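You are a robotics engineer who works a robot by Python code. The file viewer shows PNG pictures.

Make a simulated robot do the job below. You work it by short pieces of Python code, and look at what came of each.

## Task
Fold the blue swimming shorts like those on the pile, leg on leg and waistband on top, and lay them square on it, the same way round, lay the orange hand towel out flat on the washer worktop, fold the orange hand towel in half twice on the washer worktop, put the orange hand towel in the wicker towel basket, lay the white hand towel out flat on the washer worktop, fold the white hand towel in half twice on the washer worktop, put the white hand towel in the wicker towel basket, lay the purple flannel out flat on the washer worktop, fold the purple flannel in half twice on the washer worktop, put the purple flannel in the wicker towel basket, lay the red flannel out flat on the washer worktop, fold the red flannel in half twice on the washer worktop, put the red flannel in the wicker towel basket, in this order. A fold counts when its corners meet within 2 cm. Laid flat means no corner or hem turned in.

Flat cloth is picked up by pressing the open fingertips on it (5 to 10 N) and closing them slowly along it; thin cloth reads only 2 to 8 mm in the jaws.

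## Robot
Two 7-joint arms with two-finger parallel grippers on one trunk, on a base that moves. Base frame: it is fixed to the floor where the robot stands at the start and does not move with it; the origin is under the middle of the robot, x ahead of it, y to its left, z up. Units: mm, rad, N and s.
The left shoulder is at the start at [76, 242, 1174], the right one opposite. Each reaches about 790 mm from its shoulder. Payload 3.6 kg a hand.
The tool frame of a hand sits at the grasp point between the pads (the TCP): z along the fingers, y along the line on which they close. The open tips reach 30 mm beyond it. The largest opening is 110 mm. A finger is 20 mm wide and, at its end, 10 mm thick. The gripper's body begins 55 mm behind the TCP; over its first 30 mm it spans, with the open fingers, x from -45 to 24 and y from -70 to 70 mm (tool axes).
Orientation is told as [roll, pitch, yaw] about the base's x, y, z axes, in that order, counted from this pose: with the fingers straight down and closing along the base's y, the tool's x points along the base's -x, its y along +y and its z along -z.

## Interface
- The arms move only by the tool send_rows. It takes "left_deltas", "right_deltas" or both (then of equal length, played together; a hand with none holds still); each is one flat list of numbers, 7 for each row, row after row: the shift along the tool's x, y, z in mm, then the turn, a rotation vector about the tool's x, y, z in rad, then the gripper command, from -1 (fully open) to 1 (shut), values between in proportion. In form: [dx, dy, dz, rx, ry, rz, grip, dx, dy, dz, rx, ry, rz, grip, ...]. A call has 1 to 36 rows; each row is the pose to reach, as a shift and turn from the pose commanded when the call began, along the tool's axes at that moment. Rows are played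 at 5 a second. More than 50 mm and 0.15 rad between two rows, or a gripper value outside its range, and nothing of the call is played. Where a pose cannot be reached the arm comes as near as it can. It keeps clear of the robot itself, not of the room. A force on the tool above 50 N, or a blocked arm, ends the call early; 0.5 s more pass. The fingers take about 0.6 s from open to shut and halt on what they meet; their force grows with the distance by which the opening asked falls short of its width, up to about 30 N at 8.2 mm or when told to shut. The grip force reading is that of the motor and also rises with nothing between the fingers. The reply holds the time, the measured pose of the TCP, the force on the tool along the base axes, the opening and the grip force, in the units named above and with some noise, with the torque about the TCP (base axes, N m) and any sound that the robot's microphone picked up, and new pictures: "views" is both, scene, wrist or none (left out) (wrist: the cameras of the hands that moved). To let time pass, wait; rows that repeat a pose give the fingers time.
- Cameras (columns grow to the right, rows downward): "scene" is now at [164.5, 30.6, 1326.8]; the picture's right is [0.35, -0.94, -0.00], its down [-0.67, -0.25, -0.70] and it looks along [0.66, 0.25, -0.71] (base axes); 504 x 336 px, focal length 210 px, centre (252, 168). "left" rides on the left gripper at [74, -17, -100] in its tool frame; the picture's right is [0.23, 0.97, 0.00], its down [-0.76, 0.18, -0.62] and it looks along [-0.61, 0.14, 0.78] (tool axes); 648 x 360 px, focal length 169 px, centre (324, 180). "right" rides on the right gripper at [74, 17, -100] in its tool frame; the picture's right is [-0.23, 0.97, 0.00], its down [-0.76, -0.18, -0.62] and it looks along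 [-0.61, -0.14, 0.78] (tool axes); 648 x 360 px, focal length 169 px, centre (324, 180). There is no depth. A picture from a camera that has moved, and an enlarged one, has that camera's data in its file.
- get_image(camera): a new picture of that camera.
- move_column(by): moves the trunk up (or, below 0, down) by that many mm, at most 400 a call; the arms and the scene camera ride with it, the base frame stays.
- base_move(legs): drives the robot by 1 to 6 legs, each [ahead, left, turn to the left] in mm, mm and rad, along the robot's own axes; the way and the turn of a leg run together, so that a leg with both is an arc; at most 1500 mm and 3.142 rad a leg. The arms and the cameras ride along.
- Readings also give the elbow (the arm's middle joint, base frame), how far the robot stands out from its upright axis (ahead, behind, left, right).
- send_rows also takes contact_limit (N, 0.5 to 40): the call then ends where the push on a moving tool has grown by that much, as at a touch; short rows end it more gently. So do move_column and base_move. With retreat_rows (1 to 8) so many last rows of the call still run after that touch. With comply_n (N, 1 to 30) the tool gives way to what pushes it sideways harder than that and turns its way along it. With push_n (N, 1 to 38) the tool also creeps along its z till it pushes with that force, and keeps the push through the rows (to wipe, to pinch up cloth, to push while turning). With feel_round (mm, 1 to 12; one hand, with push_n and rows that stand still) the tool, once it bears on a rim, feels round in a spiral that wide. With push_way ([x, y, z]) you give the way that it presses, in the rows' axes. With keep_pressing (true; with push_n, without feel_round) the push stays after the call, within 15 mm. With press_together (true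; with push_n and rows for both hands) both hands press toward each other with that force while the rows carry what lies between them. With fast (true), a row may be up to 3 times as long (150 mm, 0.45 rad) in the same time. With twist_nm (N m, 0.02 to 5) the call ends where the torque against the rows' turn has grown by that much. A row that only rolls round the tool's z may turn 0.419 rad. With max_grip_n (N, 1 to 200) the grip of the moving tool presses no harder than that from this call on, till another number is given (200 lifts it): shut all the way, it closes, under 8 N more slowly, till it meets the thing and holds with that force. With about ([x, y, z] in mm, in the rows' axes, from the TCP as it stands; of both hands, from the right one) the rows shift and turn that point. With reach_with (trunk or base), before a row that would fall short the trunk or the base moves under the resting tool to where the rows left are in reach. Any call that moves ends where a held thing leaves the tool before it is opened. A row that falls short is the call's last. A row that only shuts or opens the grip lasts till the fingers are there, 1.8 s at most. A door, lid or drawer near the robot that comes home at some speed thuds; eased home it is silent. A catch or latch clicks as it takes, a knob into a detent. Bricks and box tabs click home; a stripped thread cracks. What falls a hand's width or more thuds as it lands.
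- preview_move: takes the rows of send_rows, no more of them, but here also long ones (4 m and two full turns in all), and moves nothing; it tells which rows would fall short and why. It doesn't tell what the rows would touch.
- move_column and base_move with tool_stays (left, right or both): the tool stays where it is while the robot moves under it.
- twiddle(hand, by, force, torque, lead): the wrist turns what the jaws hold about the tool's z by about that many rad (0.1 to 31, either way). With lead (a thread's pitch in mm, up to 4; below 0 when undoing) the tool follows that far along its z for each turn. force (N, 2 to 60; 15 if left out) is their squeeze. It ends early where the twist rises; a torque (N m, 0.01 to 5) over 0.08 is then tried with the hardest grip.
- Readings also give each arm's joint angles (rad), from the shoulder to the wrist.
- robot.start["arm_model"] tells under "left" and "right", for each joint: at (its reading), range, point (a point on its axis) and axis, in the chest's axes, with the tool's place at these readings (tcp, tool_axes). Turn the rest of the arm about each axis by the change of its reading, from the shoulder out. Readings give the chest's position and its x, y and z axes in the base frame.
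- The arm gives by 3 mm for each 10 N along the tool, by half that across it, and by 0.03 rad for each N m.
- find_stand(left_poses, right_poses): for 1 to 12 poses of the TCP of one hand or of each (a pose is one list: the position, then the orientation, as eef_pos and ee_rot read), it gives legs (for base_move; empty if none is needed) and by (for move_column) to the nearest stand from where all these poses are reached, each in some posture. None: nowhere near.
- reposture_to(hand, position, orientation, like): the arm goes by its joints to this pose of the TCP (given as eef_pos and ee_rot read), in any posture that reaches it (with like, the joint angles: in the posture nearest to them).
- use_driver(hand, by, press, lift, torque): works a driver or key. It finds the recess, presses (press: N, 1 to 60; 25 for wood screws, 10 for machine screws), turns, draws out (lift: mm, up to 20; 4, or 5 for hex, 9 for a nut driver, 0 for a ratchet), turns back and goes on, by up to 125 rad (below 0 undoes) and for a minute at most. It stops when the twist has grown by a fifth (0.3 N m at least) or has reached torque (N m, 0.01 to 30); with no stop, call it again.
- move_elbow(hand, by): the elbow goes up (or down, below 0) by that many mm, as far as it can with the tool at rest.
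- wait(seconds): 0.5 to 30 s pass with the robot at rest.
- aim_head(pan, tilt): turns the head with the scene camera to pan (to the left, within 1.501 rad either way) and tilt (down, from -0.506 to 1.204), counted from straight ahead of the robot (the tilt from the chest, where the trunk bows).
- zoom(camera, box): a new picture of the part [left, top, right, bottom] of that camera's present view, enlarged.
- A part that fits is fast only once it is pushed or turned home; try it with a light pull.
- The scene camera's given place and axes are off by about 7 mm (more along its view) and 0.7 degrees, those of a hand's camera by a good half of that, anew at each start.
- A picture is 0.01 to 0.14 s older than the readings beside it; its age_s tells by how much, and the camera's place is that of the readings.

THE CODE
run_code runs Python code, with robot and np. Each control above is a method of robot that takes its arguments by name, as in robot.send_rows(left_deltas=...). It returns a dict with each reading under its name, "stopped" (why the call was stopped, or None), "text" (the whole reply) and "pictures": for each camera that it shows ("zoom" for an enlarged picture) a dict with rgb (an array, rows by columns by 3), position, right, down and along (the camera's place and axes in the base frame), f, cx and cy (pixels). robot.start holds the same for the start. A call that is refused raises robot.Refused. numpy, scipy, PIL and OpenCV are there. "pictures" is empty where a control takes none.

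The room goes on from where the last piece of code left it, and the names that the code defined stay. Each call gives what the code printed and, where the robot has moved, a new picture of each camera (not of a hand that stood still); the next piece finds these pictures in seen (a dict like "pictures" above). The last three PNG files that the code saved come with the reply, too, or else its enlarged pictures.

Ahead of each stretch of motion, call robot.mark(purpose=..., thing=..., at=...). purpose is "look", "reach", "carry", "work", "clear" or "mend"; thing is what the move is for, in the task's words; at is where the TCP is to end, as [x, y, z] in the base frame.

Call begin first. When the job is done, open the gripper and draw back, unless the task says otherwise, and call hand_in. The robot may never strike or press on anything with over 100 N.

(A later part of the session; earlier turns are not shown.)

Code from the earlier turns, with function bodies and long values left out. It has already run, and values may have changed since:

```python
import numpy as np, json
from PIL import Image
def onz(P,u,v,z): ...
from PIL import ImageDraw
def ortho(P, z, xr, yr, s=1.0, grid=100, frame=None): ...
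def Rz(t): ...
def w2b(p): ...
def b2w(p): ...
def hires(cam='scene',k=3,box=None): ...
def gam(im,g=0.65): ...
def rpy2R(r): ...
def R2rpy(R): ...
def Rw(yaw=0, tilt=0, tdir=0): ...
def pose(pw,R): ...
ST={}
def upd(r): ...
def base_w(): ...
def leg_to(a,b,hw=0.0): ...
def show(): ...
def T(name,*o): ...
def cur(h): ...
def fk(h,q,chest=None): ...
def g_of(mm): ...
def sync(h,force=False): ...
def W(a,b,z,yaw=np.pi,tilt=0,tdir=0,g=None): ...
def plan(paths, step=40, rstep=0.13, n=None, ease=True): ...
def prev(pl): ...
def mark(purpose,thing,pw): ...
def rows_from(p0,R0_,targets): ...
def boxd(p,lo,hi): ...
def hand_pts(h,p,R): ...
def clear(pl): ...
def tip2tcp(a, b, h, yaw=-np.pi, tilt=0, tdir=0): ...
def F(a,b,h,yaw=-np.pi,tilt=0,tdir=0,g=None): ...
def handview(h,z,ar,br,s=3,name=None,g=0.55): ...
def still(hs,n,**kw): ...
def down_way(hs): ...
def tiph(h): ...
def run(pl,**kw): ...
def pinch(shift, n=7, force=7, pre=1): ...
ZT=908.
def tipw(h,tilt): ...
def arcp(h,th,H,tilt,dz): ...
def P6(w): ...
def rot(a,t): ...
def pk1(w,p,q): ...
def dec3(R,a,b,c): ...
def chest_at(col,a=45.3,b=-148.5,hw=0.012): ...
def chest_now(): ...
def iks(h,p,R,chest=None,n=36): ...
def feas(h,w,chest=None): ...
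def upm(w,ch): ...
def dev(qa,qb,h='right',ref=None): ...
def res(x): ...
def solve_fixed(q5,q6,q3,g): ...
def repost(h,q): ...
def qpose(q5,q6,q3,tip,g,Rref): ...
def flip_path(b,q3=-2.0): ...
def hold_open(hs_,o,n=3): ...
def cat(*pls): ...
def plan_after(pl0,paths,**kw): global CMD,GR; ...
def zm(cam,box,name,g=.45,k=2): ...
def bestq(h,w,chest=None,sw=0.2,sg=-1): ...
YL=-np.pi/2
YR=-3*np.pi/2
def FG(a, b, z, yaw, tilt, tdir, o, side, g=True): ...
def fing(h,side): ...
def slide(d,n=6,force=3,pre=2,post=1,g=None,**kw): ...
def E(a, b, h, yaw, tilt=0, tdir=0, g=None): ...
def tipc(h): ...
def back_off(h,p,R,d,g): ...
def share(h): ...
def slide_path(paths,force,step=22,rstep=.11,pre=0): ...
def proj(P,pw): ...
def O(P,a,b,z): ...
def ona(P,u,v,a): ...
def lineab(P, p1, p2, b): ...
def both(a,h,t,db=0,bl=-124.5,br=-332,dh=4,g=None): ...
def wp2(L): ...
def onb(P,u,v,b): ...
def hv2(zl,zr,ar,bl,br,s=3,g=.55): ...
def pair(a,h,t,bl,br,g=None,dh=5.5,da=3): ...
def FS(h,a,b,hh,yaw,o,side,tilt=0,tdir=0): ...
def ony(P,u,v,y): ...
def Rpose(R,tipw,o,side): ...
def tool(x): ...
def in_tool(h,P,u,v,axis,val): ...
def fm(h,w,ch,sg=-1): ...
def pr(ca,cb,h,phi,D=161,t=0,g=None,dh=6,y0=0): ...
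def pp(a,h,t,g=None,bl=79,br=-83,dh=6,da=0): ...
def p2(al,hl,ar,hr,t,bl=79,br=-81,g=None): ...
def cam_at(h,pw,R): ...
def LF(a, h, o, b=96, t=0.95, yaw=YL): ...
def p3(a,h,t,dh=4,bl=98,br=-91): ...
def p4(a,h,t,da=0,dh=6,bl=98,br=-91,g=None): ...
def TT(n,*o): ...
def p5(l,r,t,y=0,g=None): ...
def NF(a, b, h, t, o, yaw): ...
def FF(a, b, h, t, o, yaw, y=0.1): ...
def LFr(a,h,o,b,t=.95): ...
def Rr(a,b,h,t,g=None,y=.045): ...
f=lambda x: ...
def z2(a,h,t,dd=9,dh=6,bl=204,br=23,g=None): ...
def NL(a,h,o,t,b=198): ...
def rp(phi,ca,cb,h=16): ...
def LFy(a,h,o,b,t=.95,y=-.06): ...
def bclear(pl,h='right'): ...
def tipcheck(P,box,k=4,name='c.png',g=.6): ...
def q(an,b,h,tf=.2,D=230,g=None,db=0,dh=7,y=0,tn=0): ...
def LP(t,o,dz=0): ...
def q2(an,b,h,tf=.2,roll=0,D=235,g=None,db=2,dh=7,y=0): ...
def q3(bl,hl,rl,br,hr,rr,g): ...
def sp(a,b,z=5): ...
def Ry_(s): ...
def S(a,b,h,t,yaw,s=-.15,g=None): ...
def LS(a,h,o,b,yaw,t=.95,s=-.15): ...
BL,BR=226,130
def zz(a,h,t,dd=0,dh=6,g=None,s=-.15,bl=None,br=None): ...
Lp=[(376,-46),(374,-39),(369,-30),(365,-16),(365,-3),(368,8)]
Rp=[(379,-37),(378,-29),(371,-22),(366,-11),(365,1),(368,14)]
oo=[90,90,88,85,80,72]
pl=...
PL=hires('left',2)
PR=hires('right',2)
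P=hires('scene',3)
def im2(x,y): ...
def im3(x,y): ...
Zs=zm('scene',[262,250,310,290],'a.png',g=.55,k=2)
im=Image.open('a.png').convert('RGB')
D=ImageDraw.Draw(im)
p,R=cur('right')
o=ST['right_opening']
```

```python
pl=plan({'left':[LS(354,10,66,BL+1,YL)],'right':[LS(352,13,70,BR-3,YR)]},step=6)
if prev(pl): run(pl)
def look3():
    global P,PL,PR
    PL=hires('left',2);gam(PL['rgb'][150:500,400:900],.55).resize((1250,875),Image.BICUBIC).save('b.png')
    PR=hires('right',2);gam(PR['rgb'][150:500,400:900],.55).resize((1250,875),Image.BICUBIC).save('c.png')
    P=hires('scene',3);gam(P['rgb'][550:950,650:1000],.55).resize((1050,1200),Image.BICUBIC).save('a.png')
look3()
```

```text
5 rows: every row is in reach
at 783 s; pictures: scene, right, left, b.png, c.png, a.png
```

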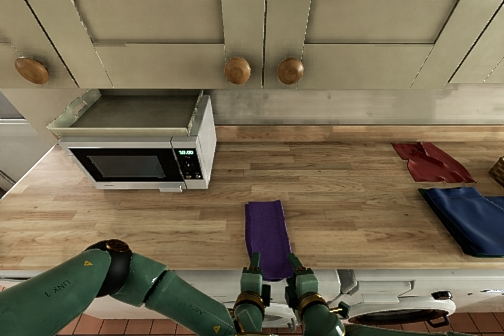

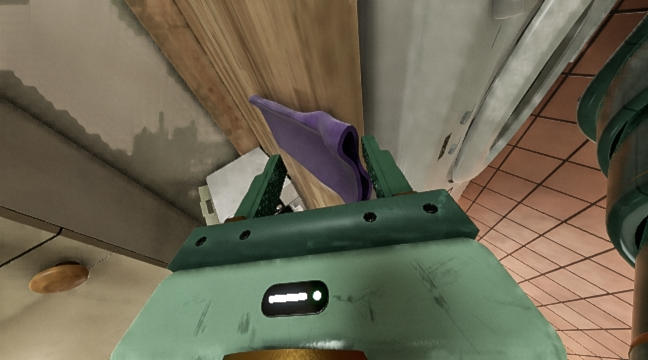

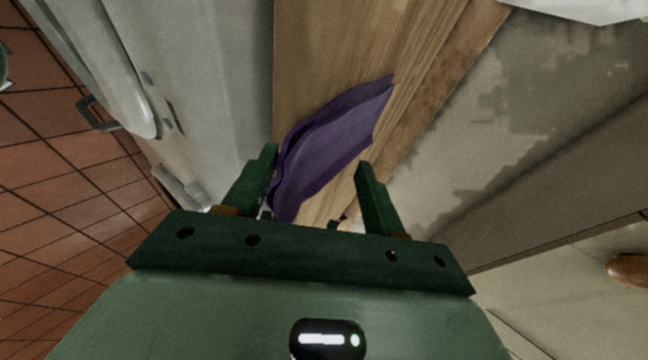

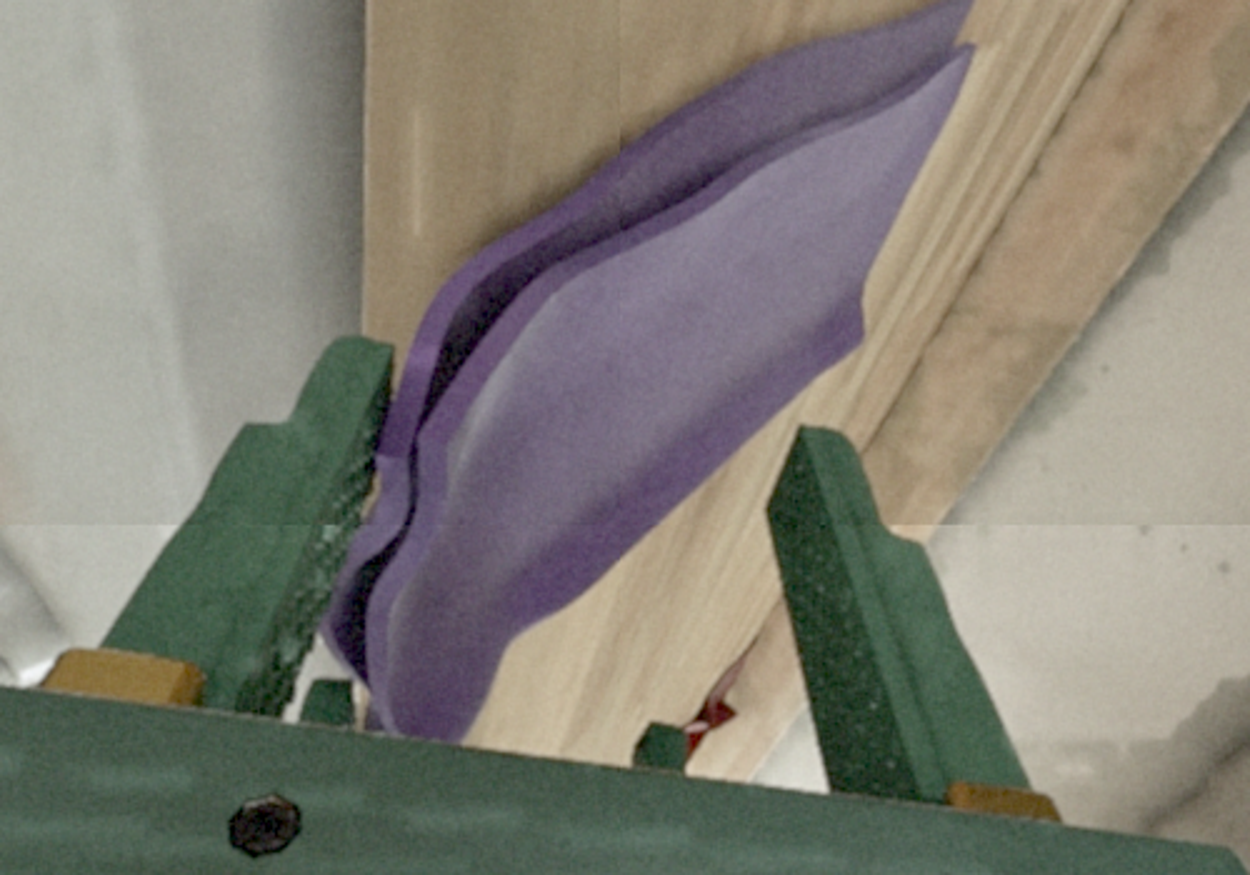

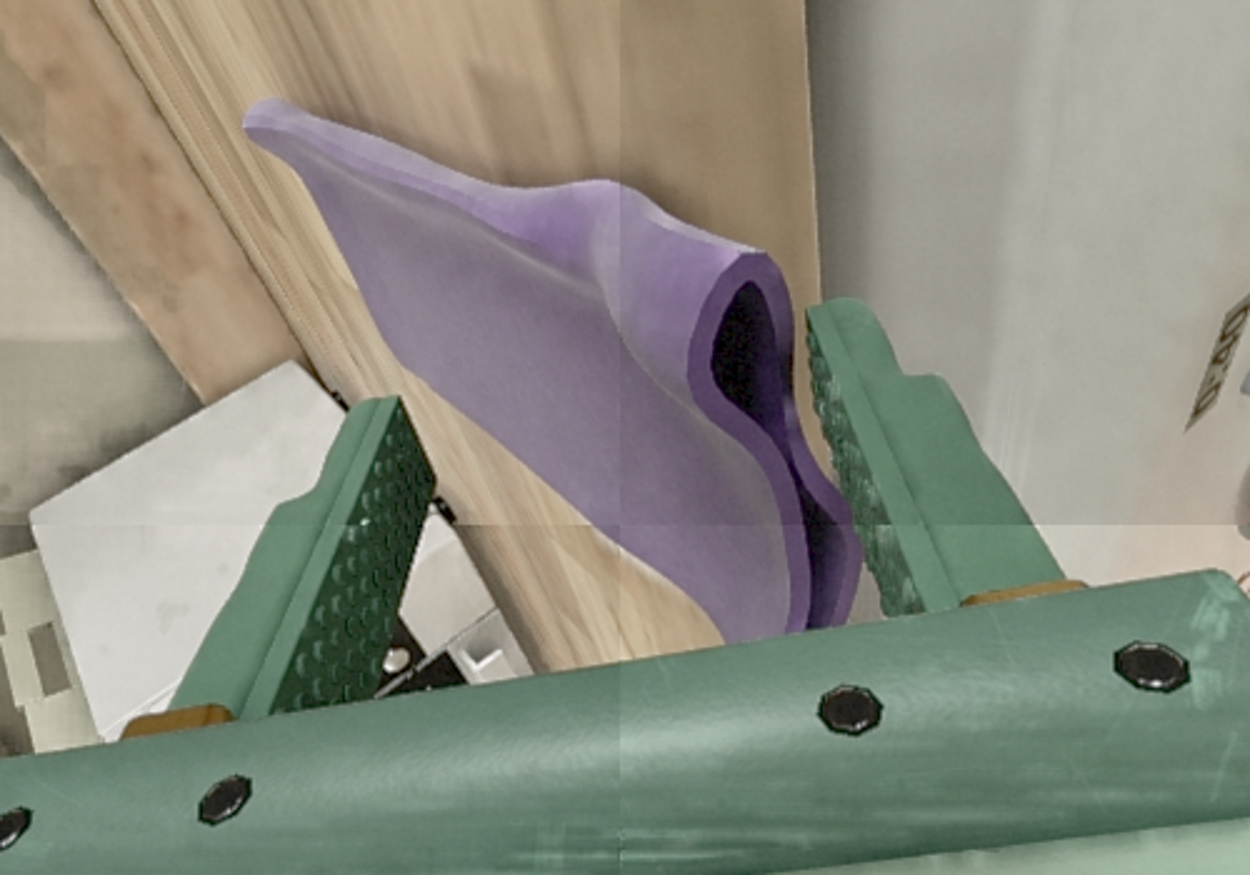

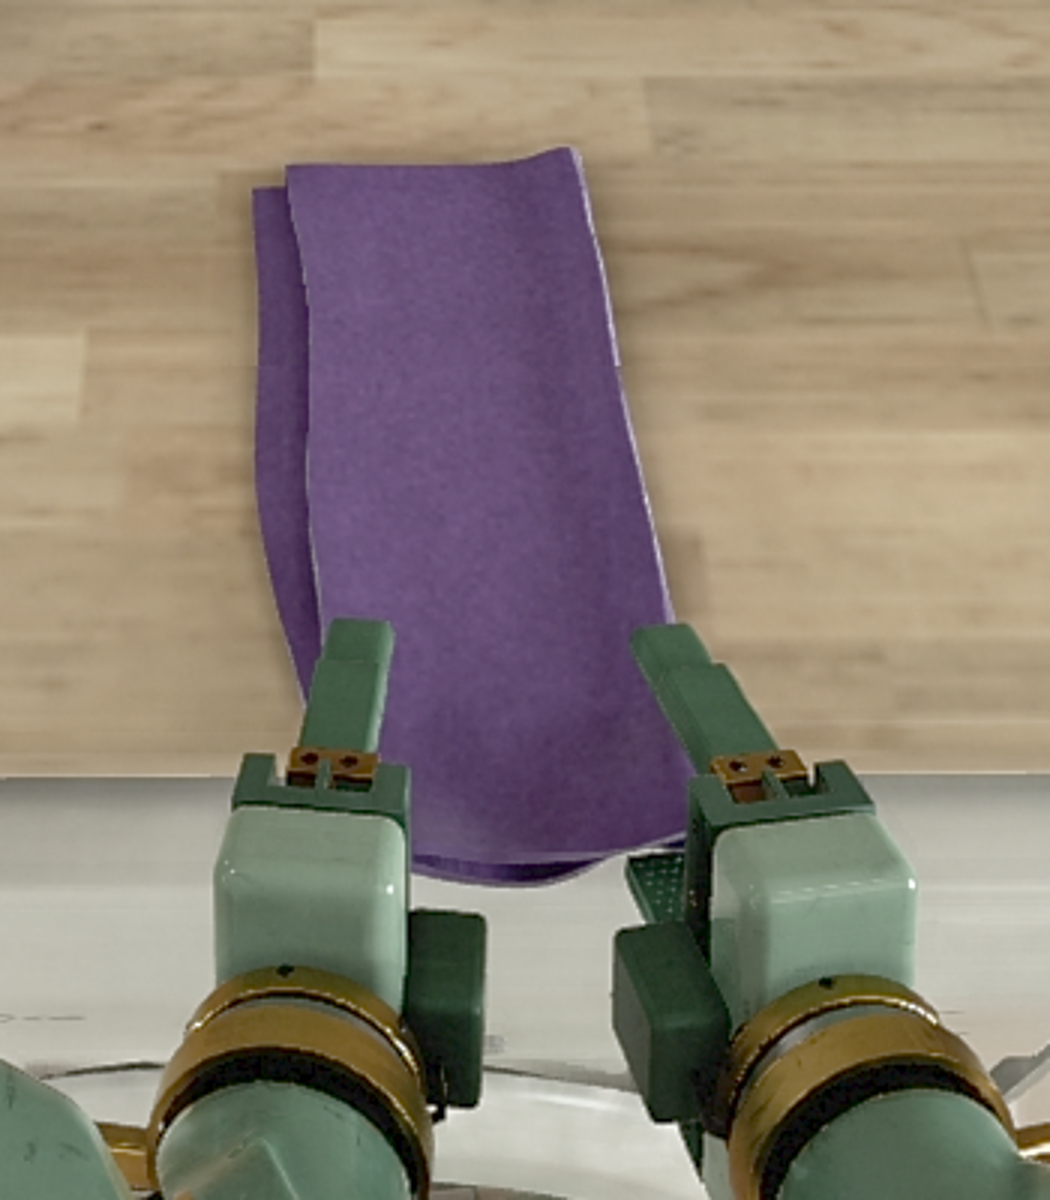

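```python
pl=plan({'left':[LS(354,10,45,BL+1,YL),LS(354,10,22,BL+1,YL),LS(354,10,6,BL+1,YL)],'right':[LS(352,7.5,70,BR-3,YR),LS(361,0.5,70,BR-2,YR),LS(370,-4,70,BR-1,YR)]},step=7)
p_,R_,g_=pl['left'][-1];pl['left']+= [(p_,R_,1.0)];pl['right']+=[pl['right'][-1]]
if prev(pl): run(pl)
show();look3()
```

```text
8 rows: every row is in reach
t 790.2 stopped None base [ 5.11940e+01  2.44197e+02 -1.50000e-02] chest [  59.  244. 1426.] pitch 0.017 travel [-539.0, 224.0]
left [331.2 231.9 938.1] z [ 0.8  -0.15 -0.58] y [0.58 0.   0.81] F [ 0.6 -0.1  0.4] open 6.2 gf 10.0 elb [ 277.  498. 1181.] q [0.744, 0.122, -2.159, 1.651, 0.274, -1.888, 1.189]
right [366.5 124.9 950.2] z [ 0.81  0.15 -0.57] y [-0.58  0.   -0.81] F [0.1 0.1 0.7] open 71.0 gf 0.1 elb [ 150. -163. 1170.] q [0.291, 0.646, -1.47, 1.876, -0.321, -1.281, 0.503]
at 790 s; pictures: scene, right, left, b.png, c.png, a.png
```

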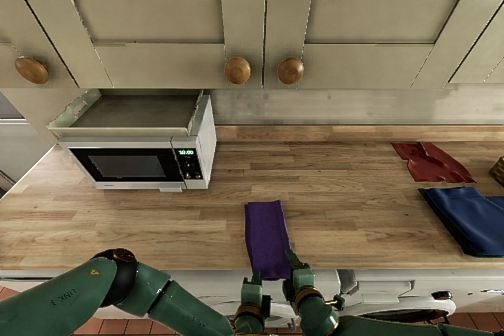

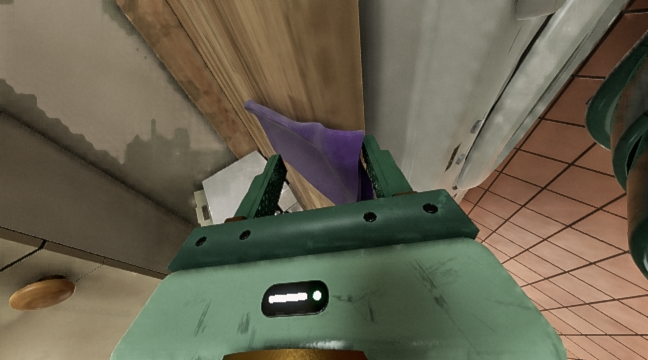

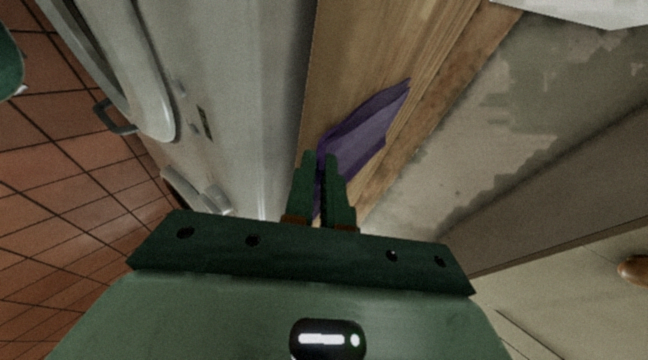

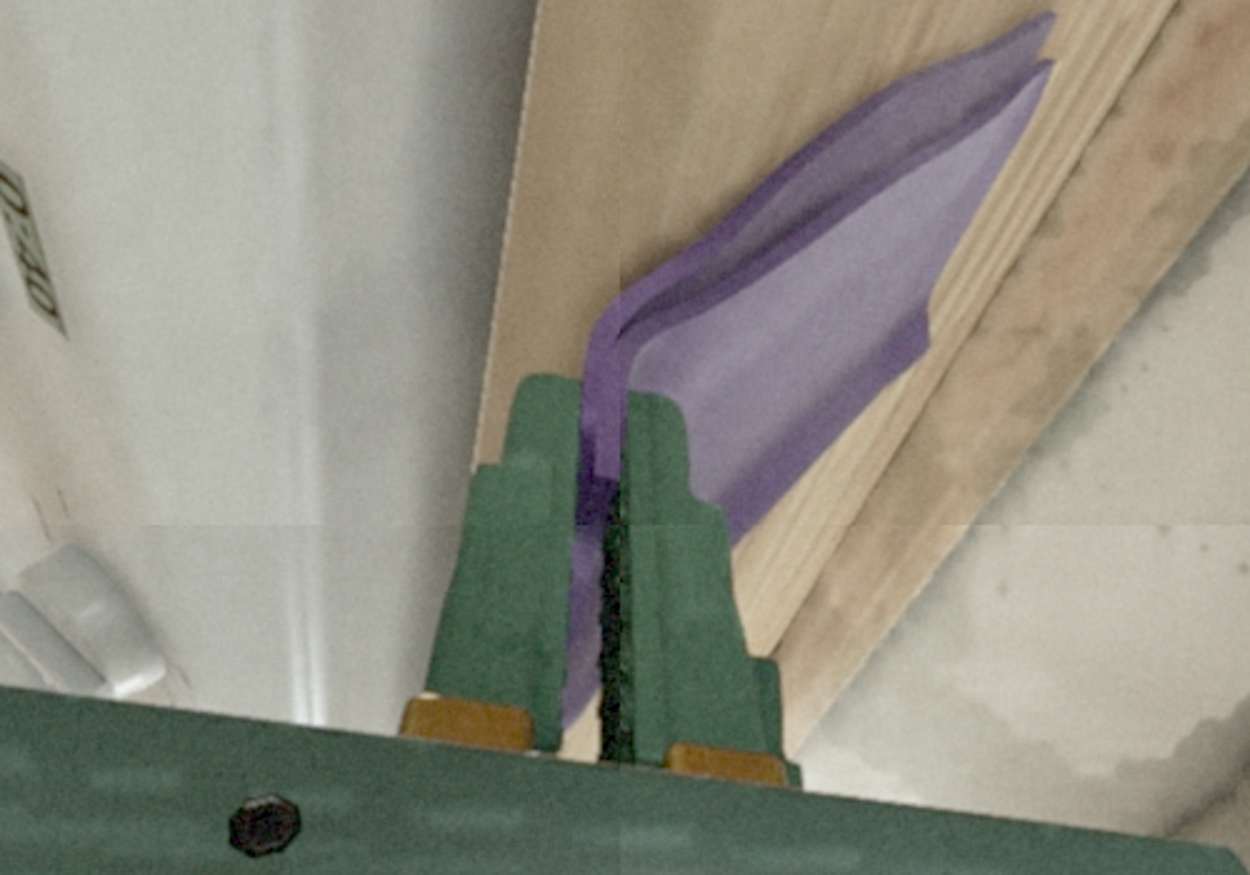

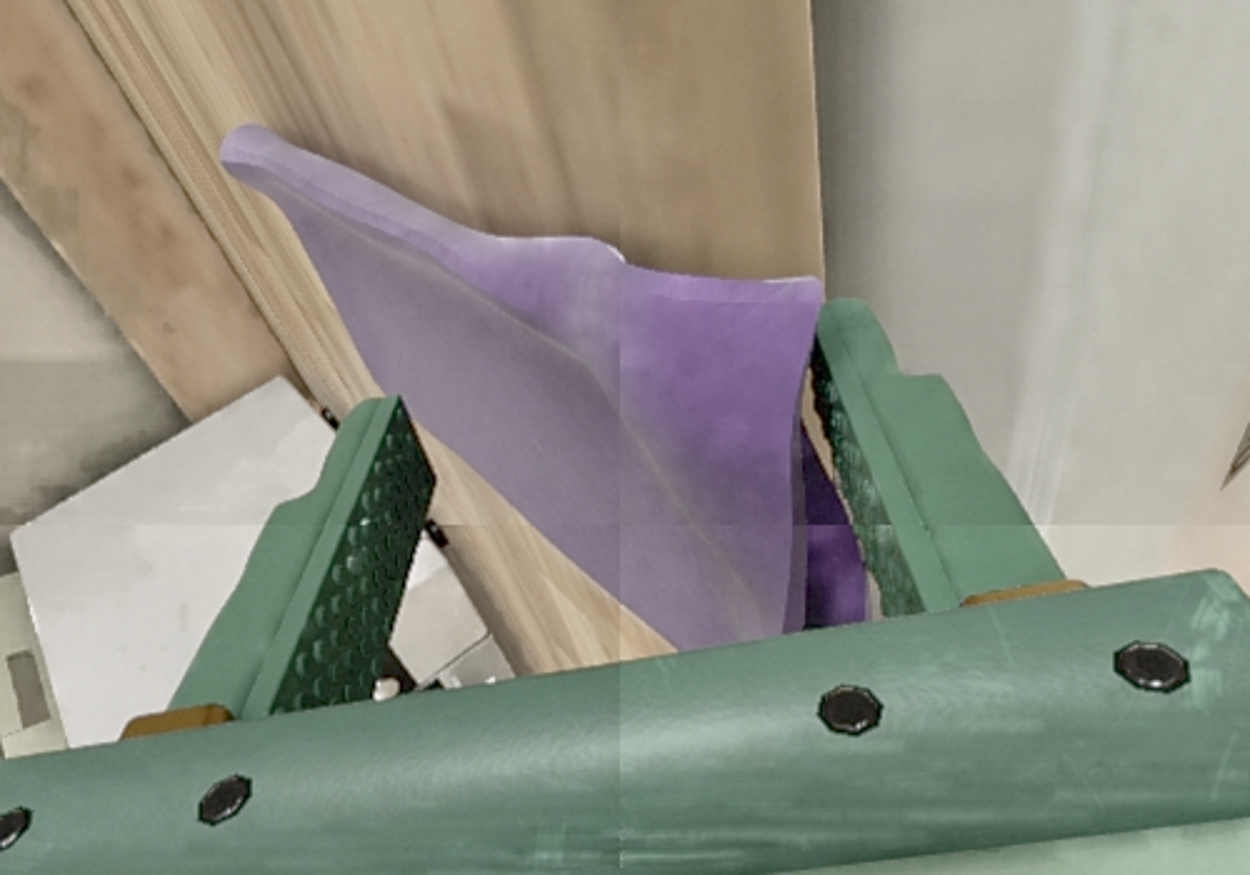

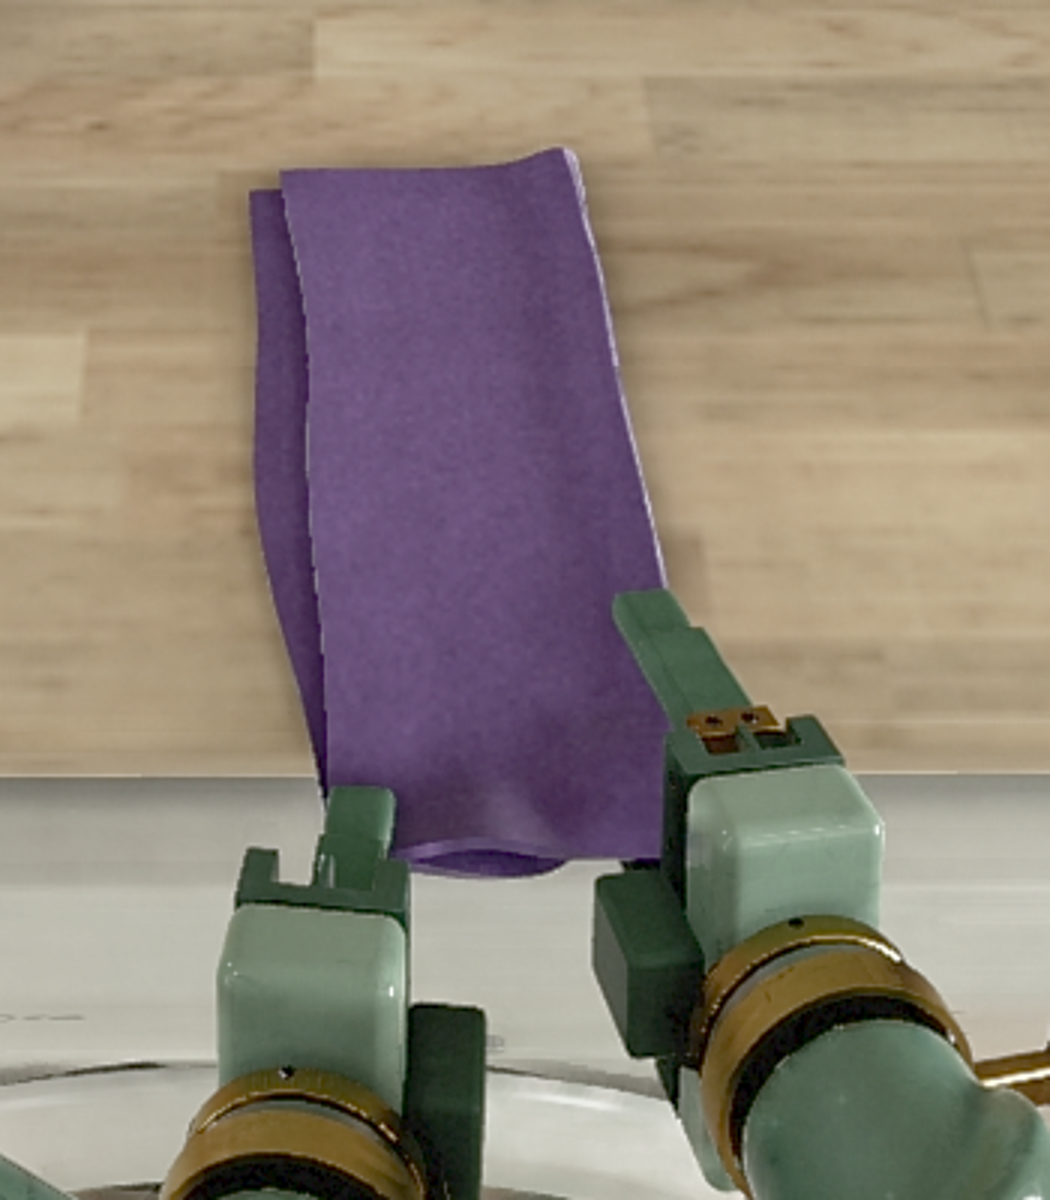

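```python
mark('mend','purple flannel',[350,130,ZT+35])
BR=132
pl=plan({'right':[LS(362,-16,78,BR-2,YR),LS(362,-36,84,BR,YR),LS(381,-41,84,BR,YR)]},step=14)
if prev(pl): run(pl)
show();look3()
```

```text
5 rows: every row is in reach
t 791.6 stopped None base [ 5.11940e+01  2.44197e+02 -1.50000e-02] chest [  59.  244. 1426.] pitch 0.017 travel [-539.0, 224.0]
left [331.3 231.9 938.1] z [ 0.8  -0.15 -0.58] y [0.58 0.   0.81] F [0.6 0.  0.1] open 6.2 gf 9.9 elb [ 277.  497. 1182.] q [0.744, 0.122, -2.161, 1.648, 0.272, -1.887, 1.189]
right [382.4 128.3 918.2] z [ 0.81  0.15 -0.57] y [-0.58 -0.   -0.82] F [ 0.1 -0.3  0.8] open 85.0 gf 0.0 elb [ 160. -146. 1163.] q [0.323, 0.581, -1.494, 1.709, -0.374, -1.199, 0.553]
at 792 s; pictures: scene, right, b.png, c.png, a.png
```

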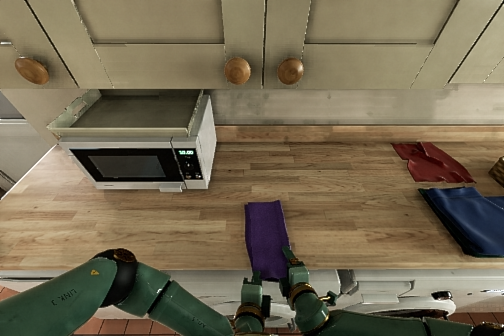

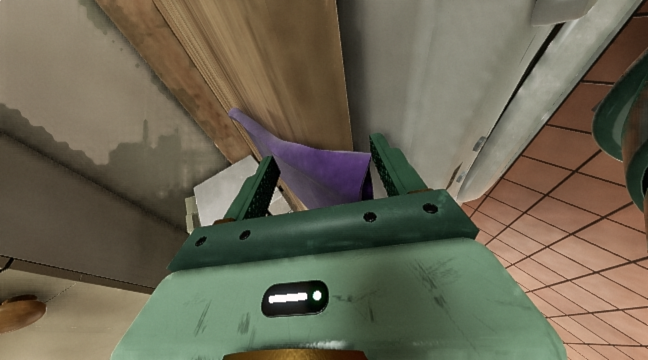

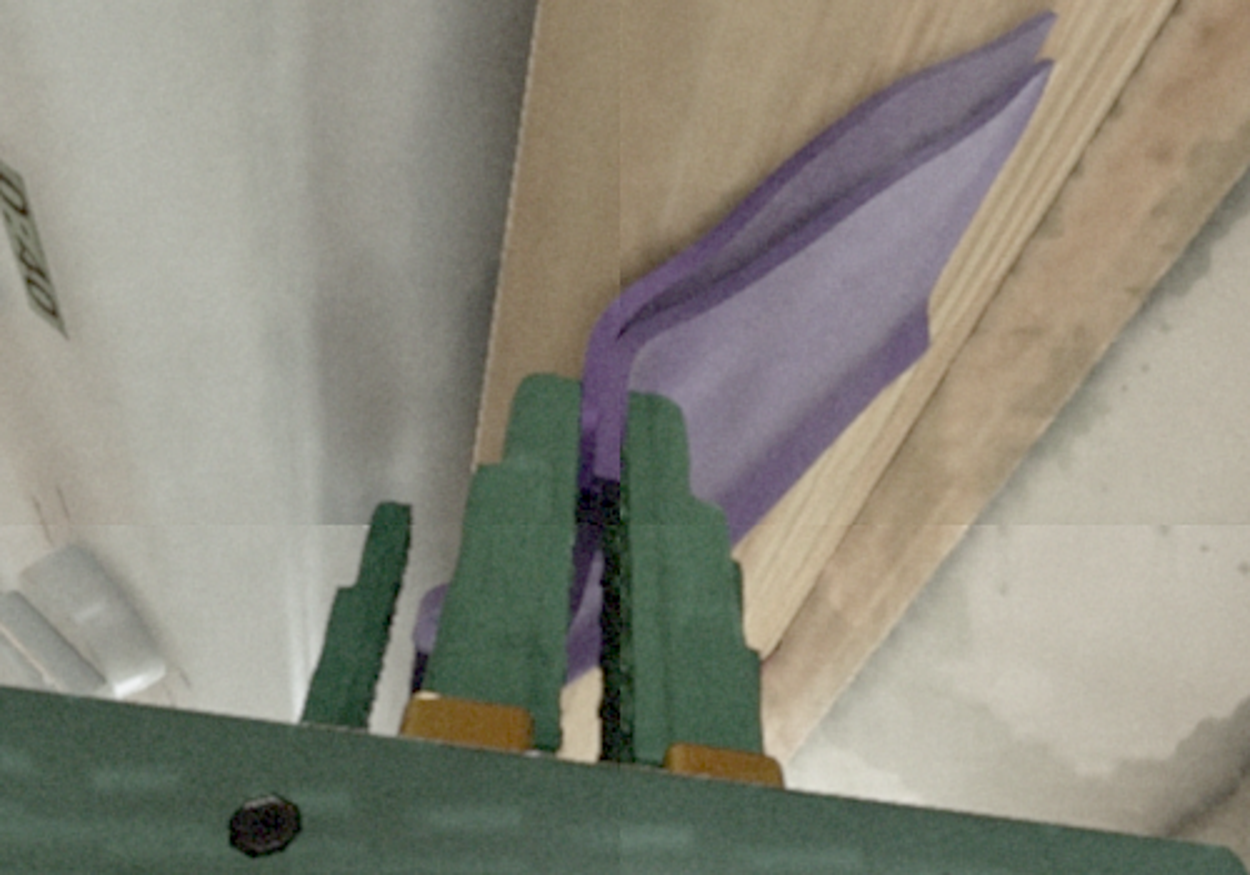

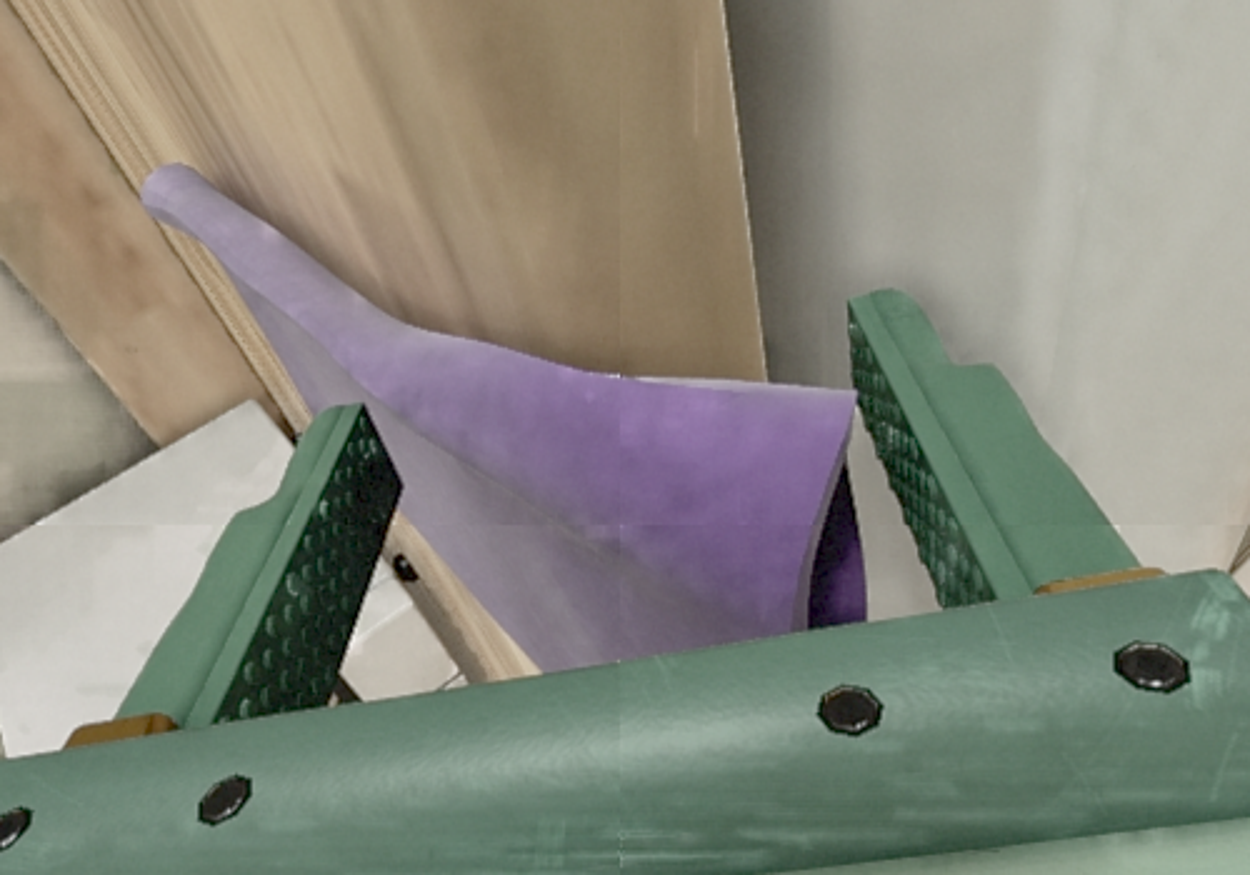

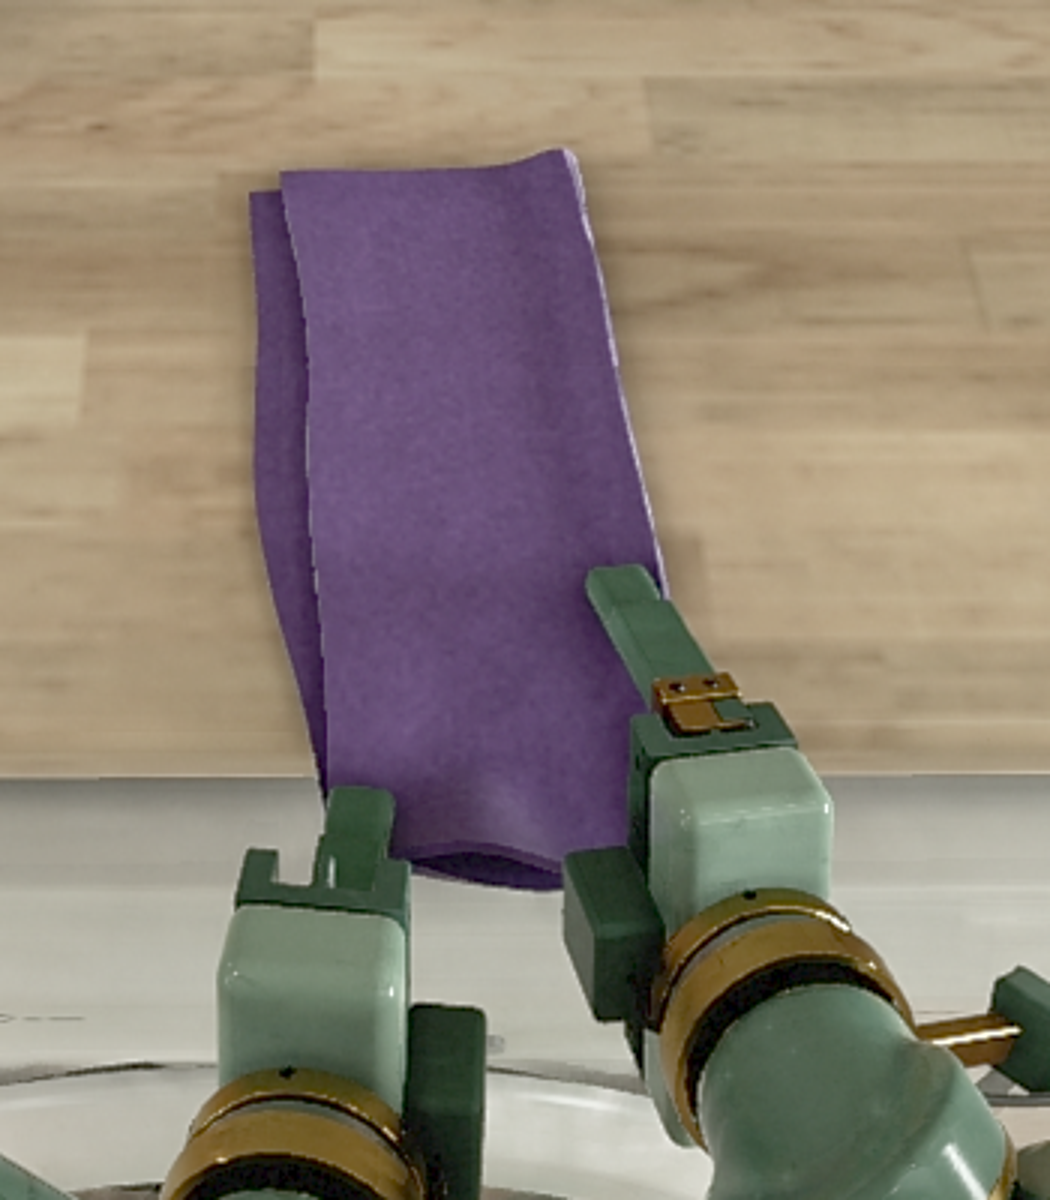

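```python
Rp=[(377,-29),(373,-16),(371,-3),(369,9),(366,14)]
oo=[84,82,78,72,66]
pl=plan({'right':[LS(a,h,o,BR,YR) for (a,h),o in zip(Rp,oo)]},step=9)
if prev(pl): run(pl)
show();look3()
```

```text
8 rows: every row is in reach
t 793.7 stopped None base [ 5.11940e+01  2.44197e+02 -1.50000e-02] chest [  59.  244. 1426.] pitch 0.017 travel [-539.0, 224.0]
left [331.3 232.  938.1] z [ 0.8  -0.15 -0.58] y [0.58 0.   0.81] F [ 0.6 -0.3  0.3] open 6.2 gf 10.3 elb [ 277.  498. 1181.] q [0.744, 0.122, -2.159, 1.649, 0.274, -1.888, 1.189]
right [361.1 129.  966.7] z [ 0.81  0.15 -0.57] y [-0.58 -0.   -0.81] F [ 0.5 -0.2  0.5] open 66.0 gf 0.1 elb [ 150. -167. 1172.] q [0.295, 0.656, -1.475, 1.944, -0.283, -1.342, 0.485]
at 794 s; pictures: scene, right, b.png, c.png, a.png
```

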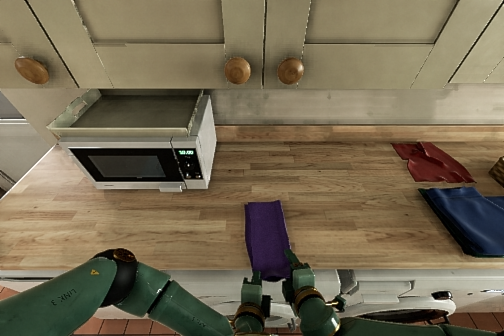

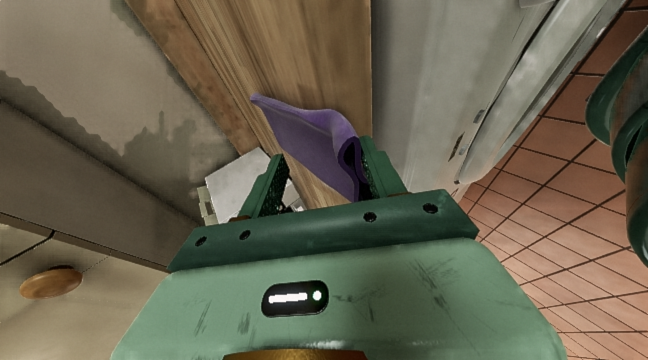

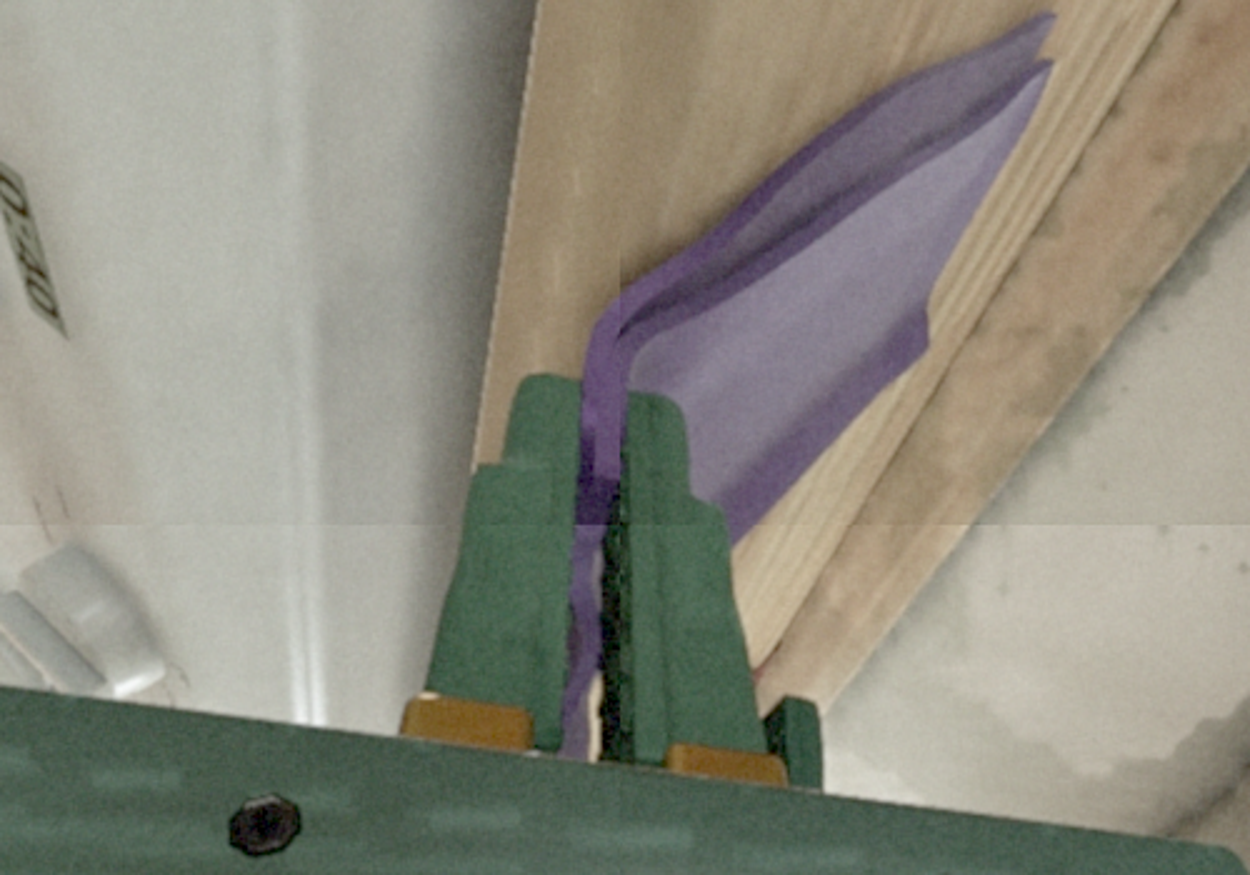

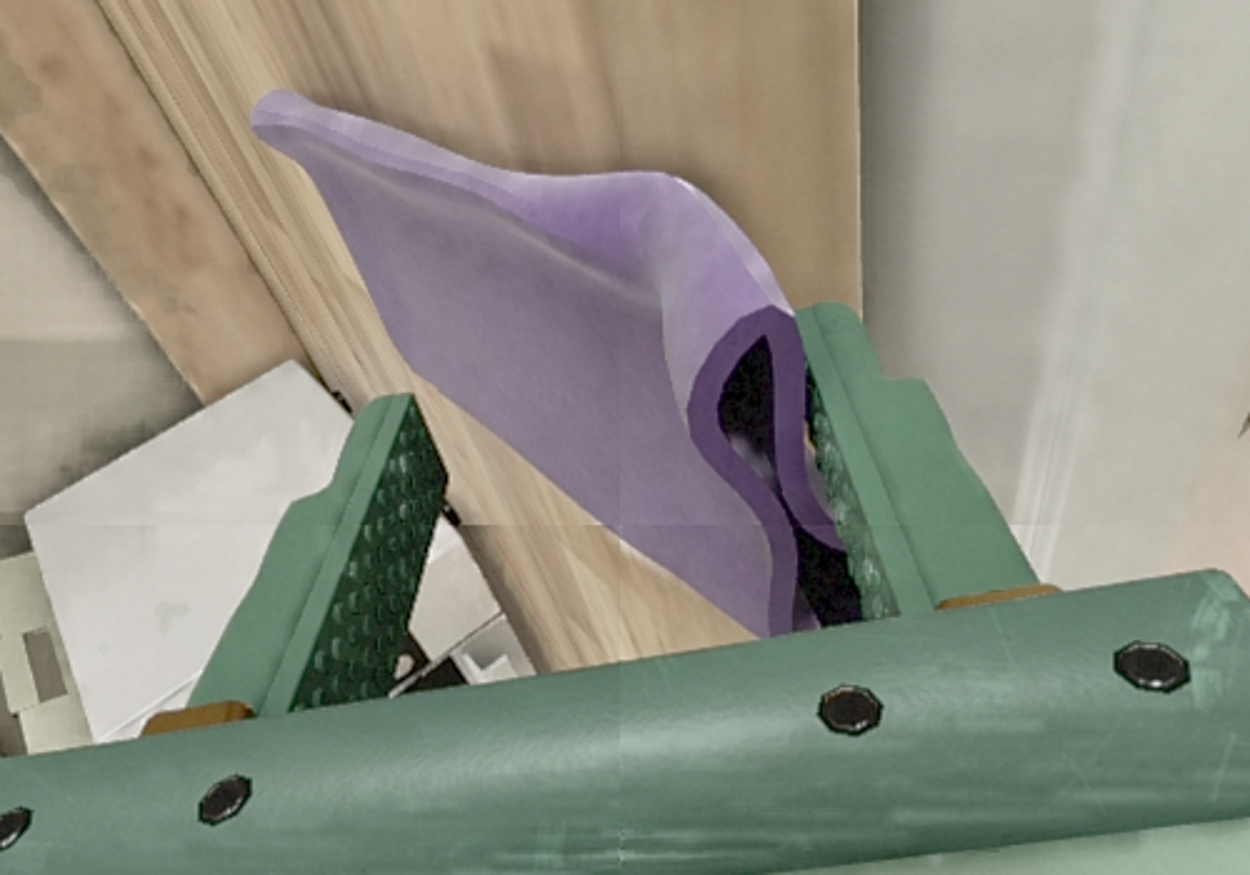

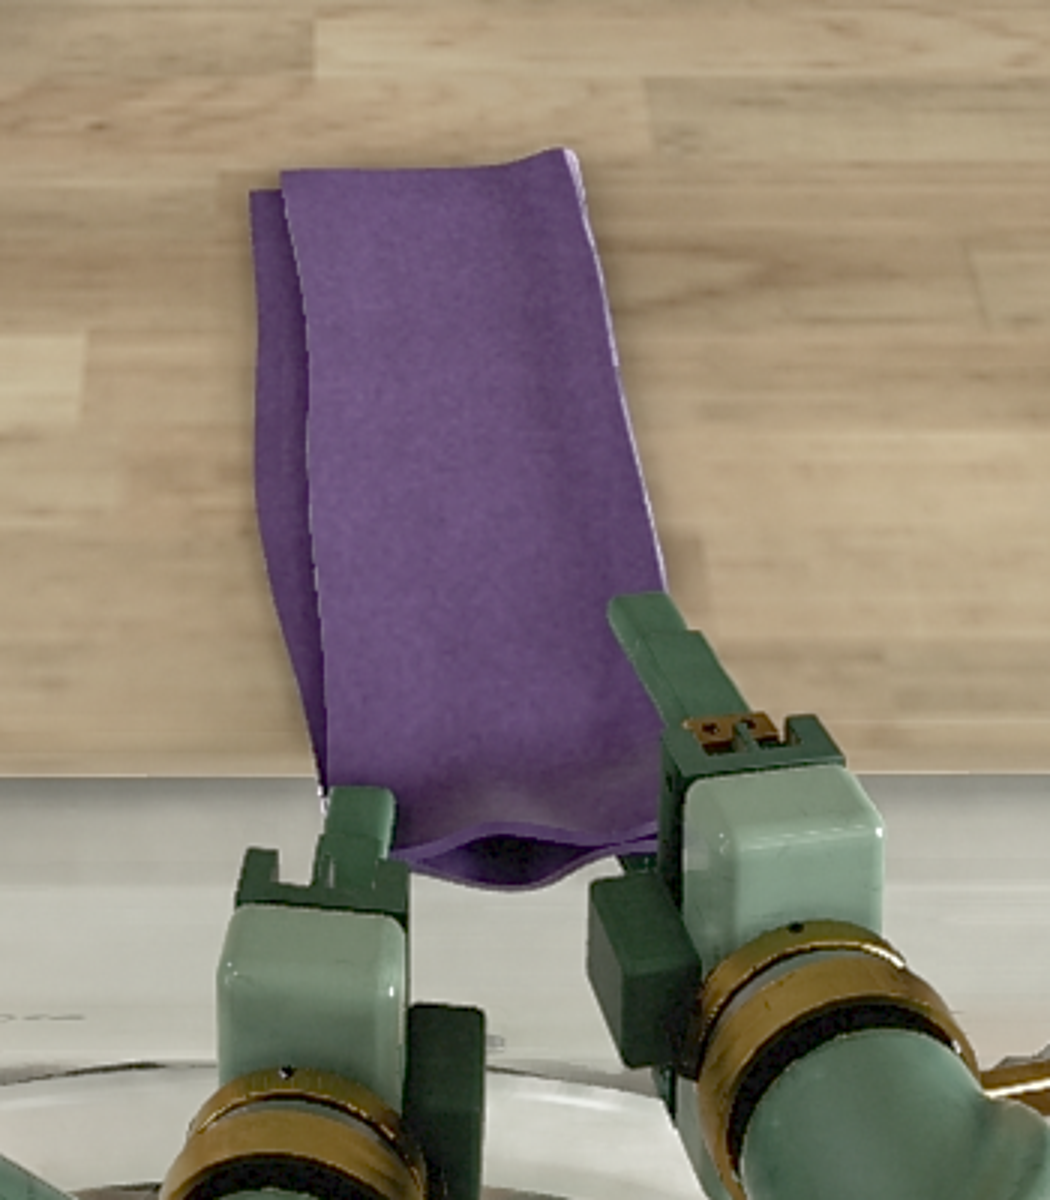

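```python
pl=plan({'right':[LS(365,14,44,BR,YR),LS(364,14,22,BR,YR),LS(363,14,6,BR,YR)]},step=9)
p_,R_,g_=pl['right'][-1];pl['right']+= [(p_,R_,1.0)]
run(pl);print(ST['right_opening'],ST['right_finger_force'],tipc('left'),tipc('right'))
BL,BR=228,128
def zz(a,h,t,dd=-8,dh=6.5,g=None,s=-.15,db=0): return S(a+dd*np.sin(t),BL+db,h-dd*np.cos(t),t,YL,s,g),S(a,BR+db,h+dh,t,YR,s,g)
mark('work','purple flannel',[480,178,ZT+40])
if 3<ST['right_opening']<9:
    pl=plan(wp2([zz(372,30,.93),zz(398,100,.78),zz(408,195,.6),zz(408,280,.5)]),step=40)
    if prev(pl): run(pl)
    clear(pl)
show()
PL=hires('left',2);gam(PL['rgb'],.55).save('b.png')
PR=hires('right',2);gam(PR['rgb'],.55).save('c.png')
P=hires('scene',3);gam(P['rgb'][400:1008,550:1100],.55).resize((1100,1216),Image.BICUBIC).save('a.png')
```

```text
6.7 7.5 [355.3 227.5  12.8] [365.5 132.7  16.6]
9 rows: left hand would fall short: row 3, 4, 5, 6, 7, 8, 9 (row 3: the arm would meet the robot's body; short by 4.0 mm and 0.0 rad; another posture of the arm reaches the last pose; with reach_with the robot looks for a place from which the rows are in reach)
clearances {'hands': 18}
t 800.3 stopped None base [ 5.11940e+01  2.44197e+02 -1.50000e-02] chest [  59.  244. 1426.] pitch 0.017 travel [-539.0, 224.0]
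left [331.2 231.9 938.1] z [ 0.8  -0.15 -0.58] y [0.58 0.   0.81] F [ 0.4 -0.2  0.4] open 6.2 gf 10.2 elb [ 277.  498. 1181.] q [0.744, 0.122, -2.159, 1.649, 0.274, -1.888, 1.189]
right [341.4 128.2 941.8] z [ 0.81  0.15 -0.57] y [-0.58 -0.   -0.82] F [ 0.7 -0.   0.7] open 6.7 gf 7.5 elb [ 137. -162. 1165.] q [0.244, 0.639, -1.497, 1.873, -0.377, -1.318, 0.546]
at 800 s; pictures: scene, right, b.png, c.png, a.png
```

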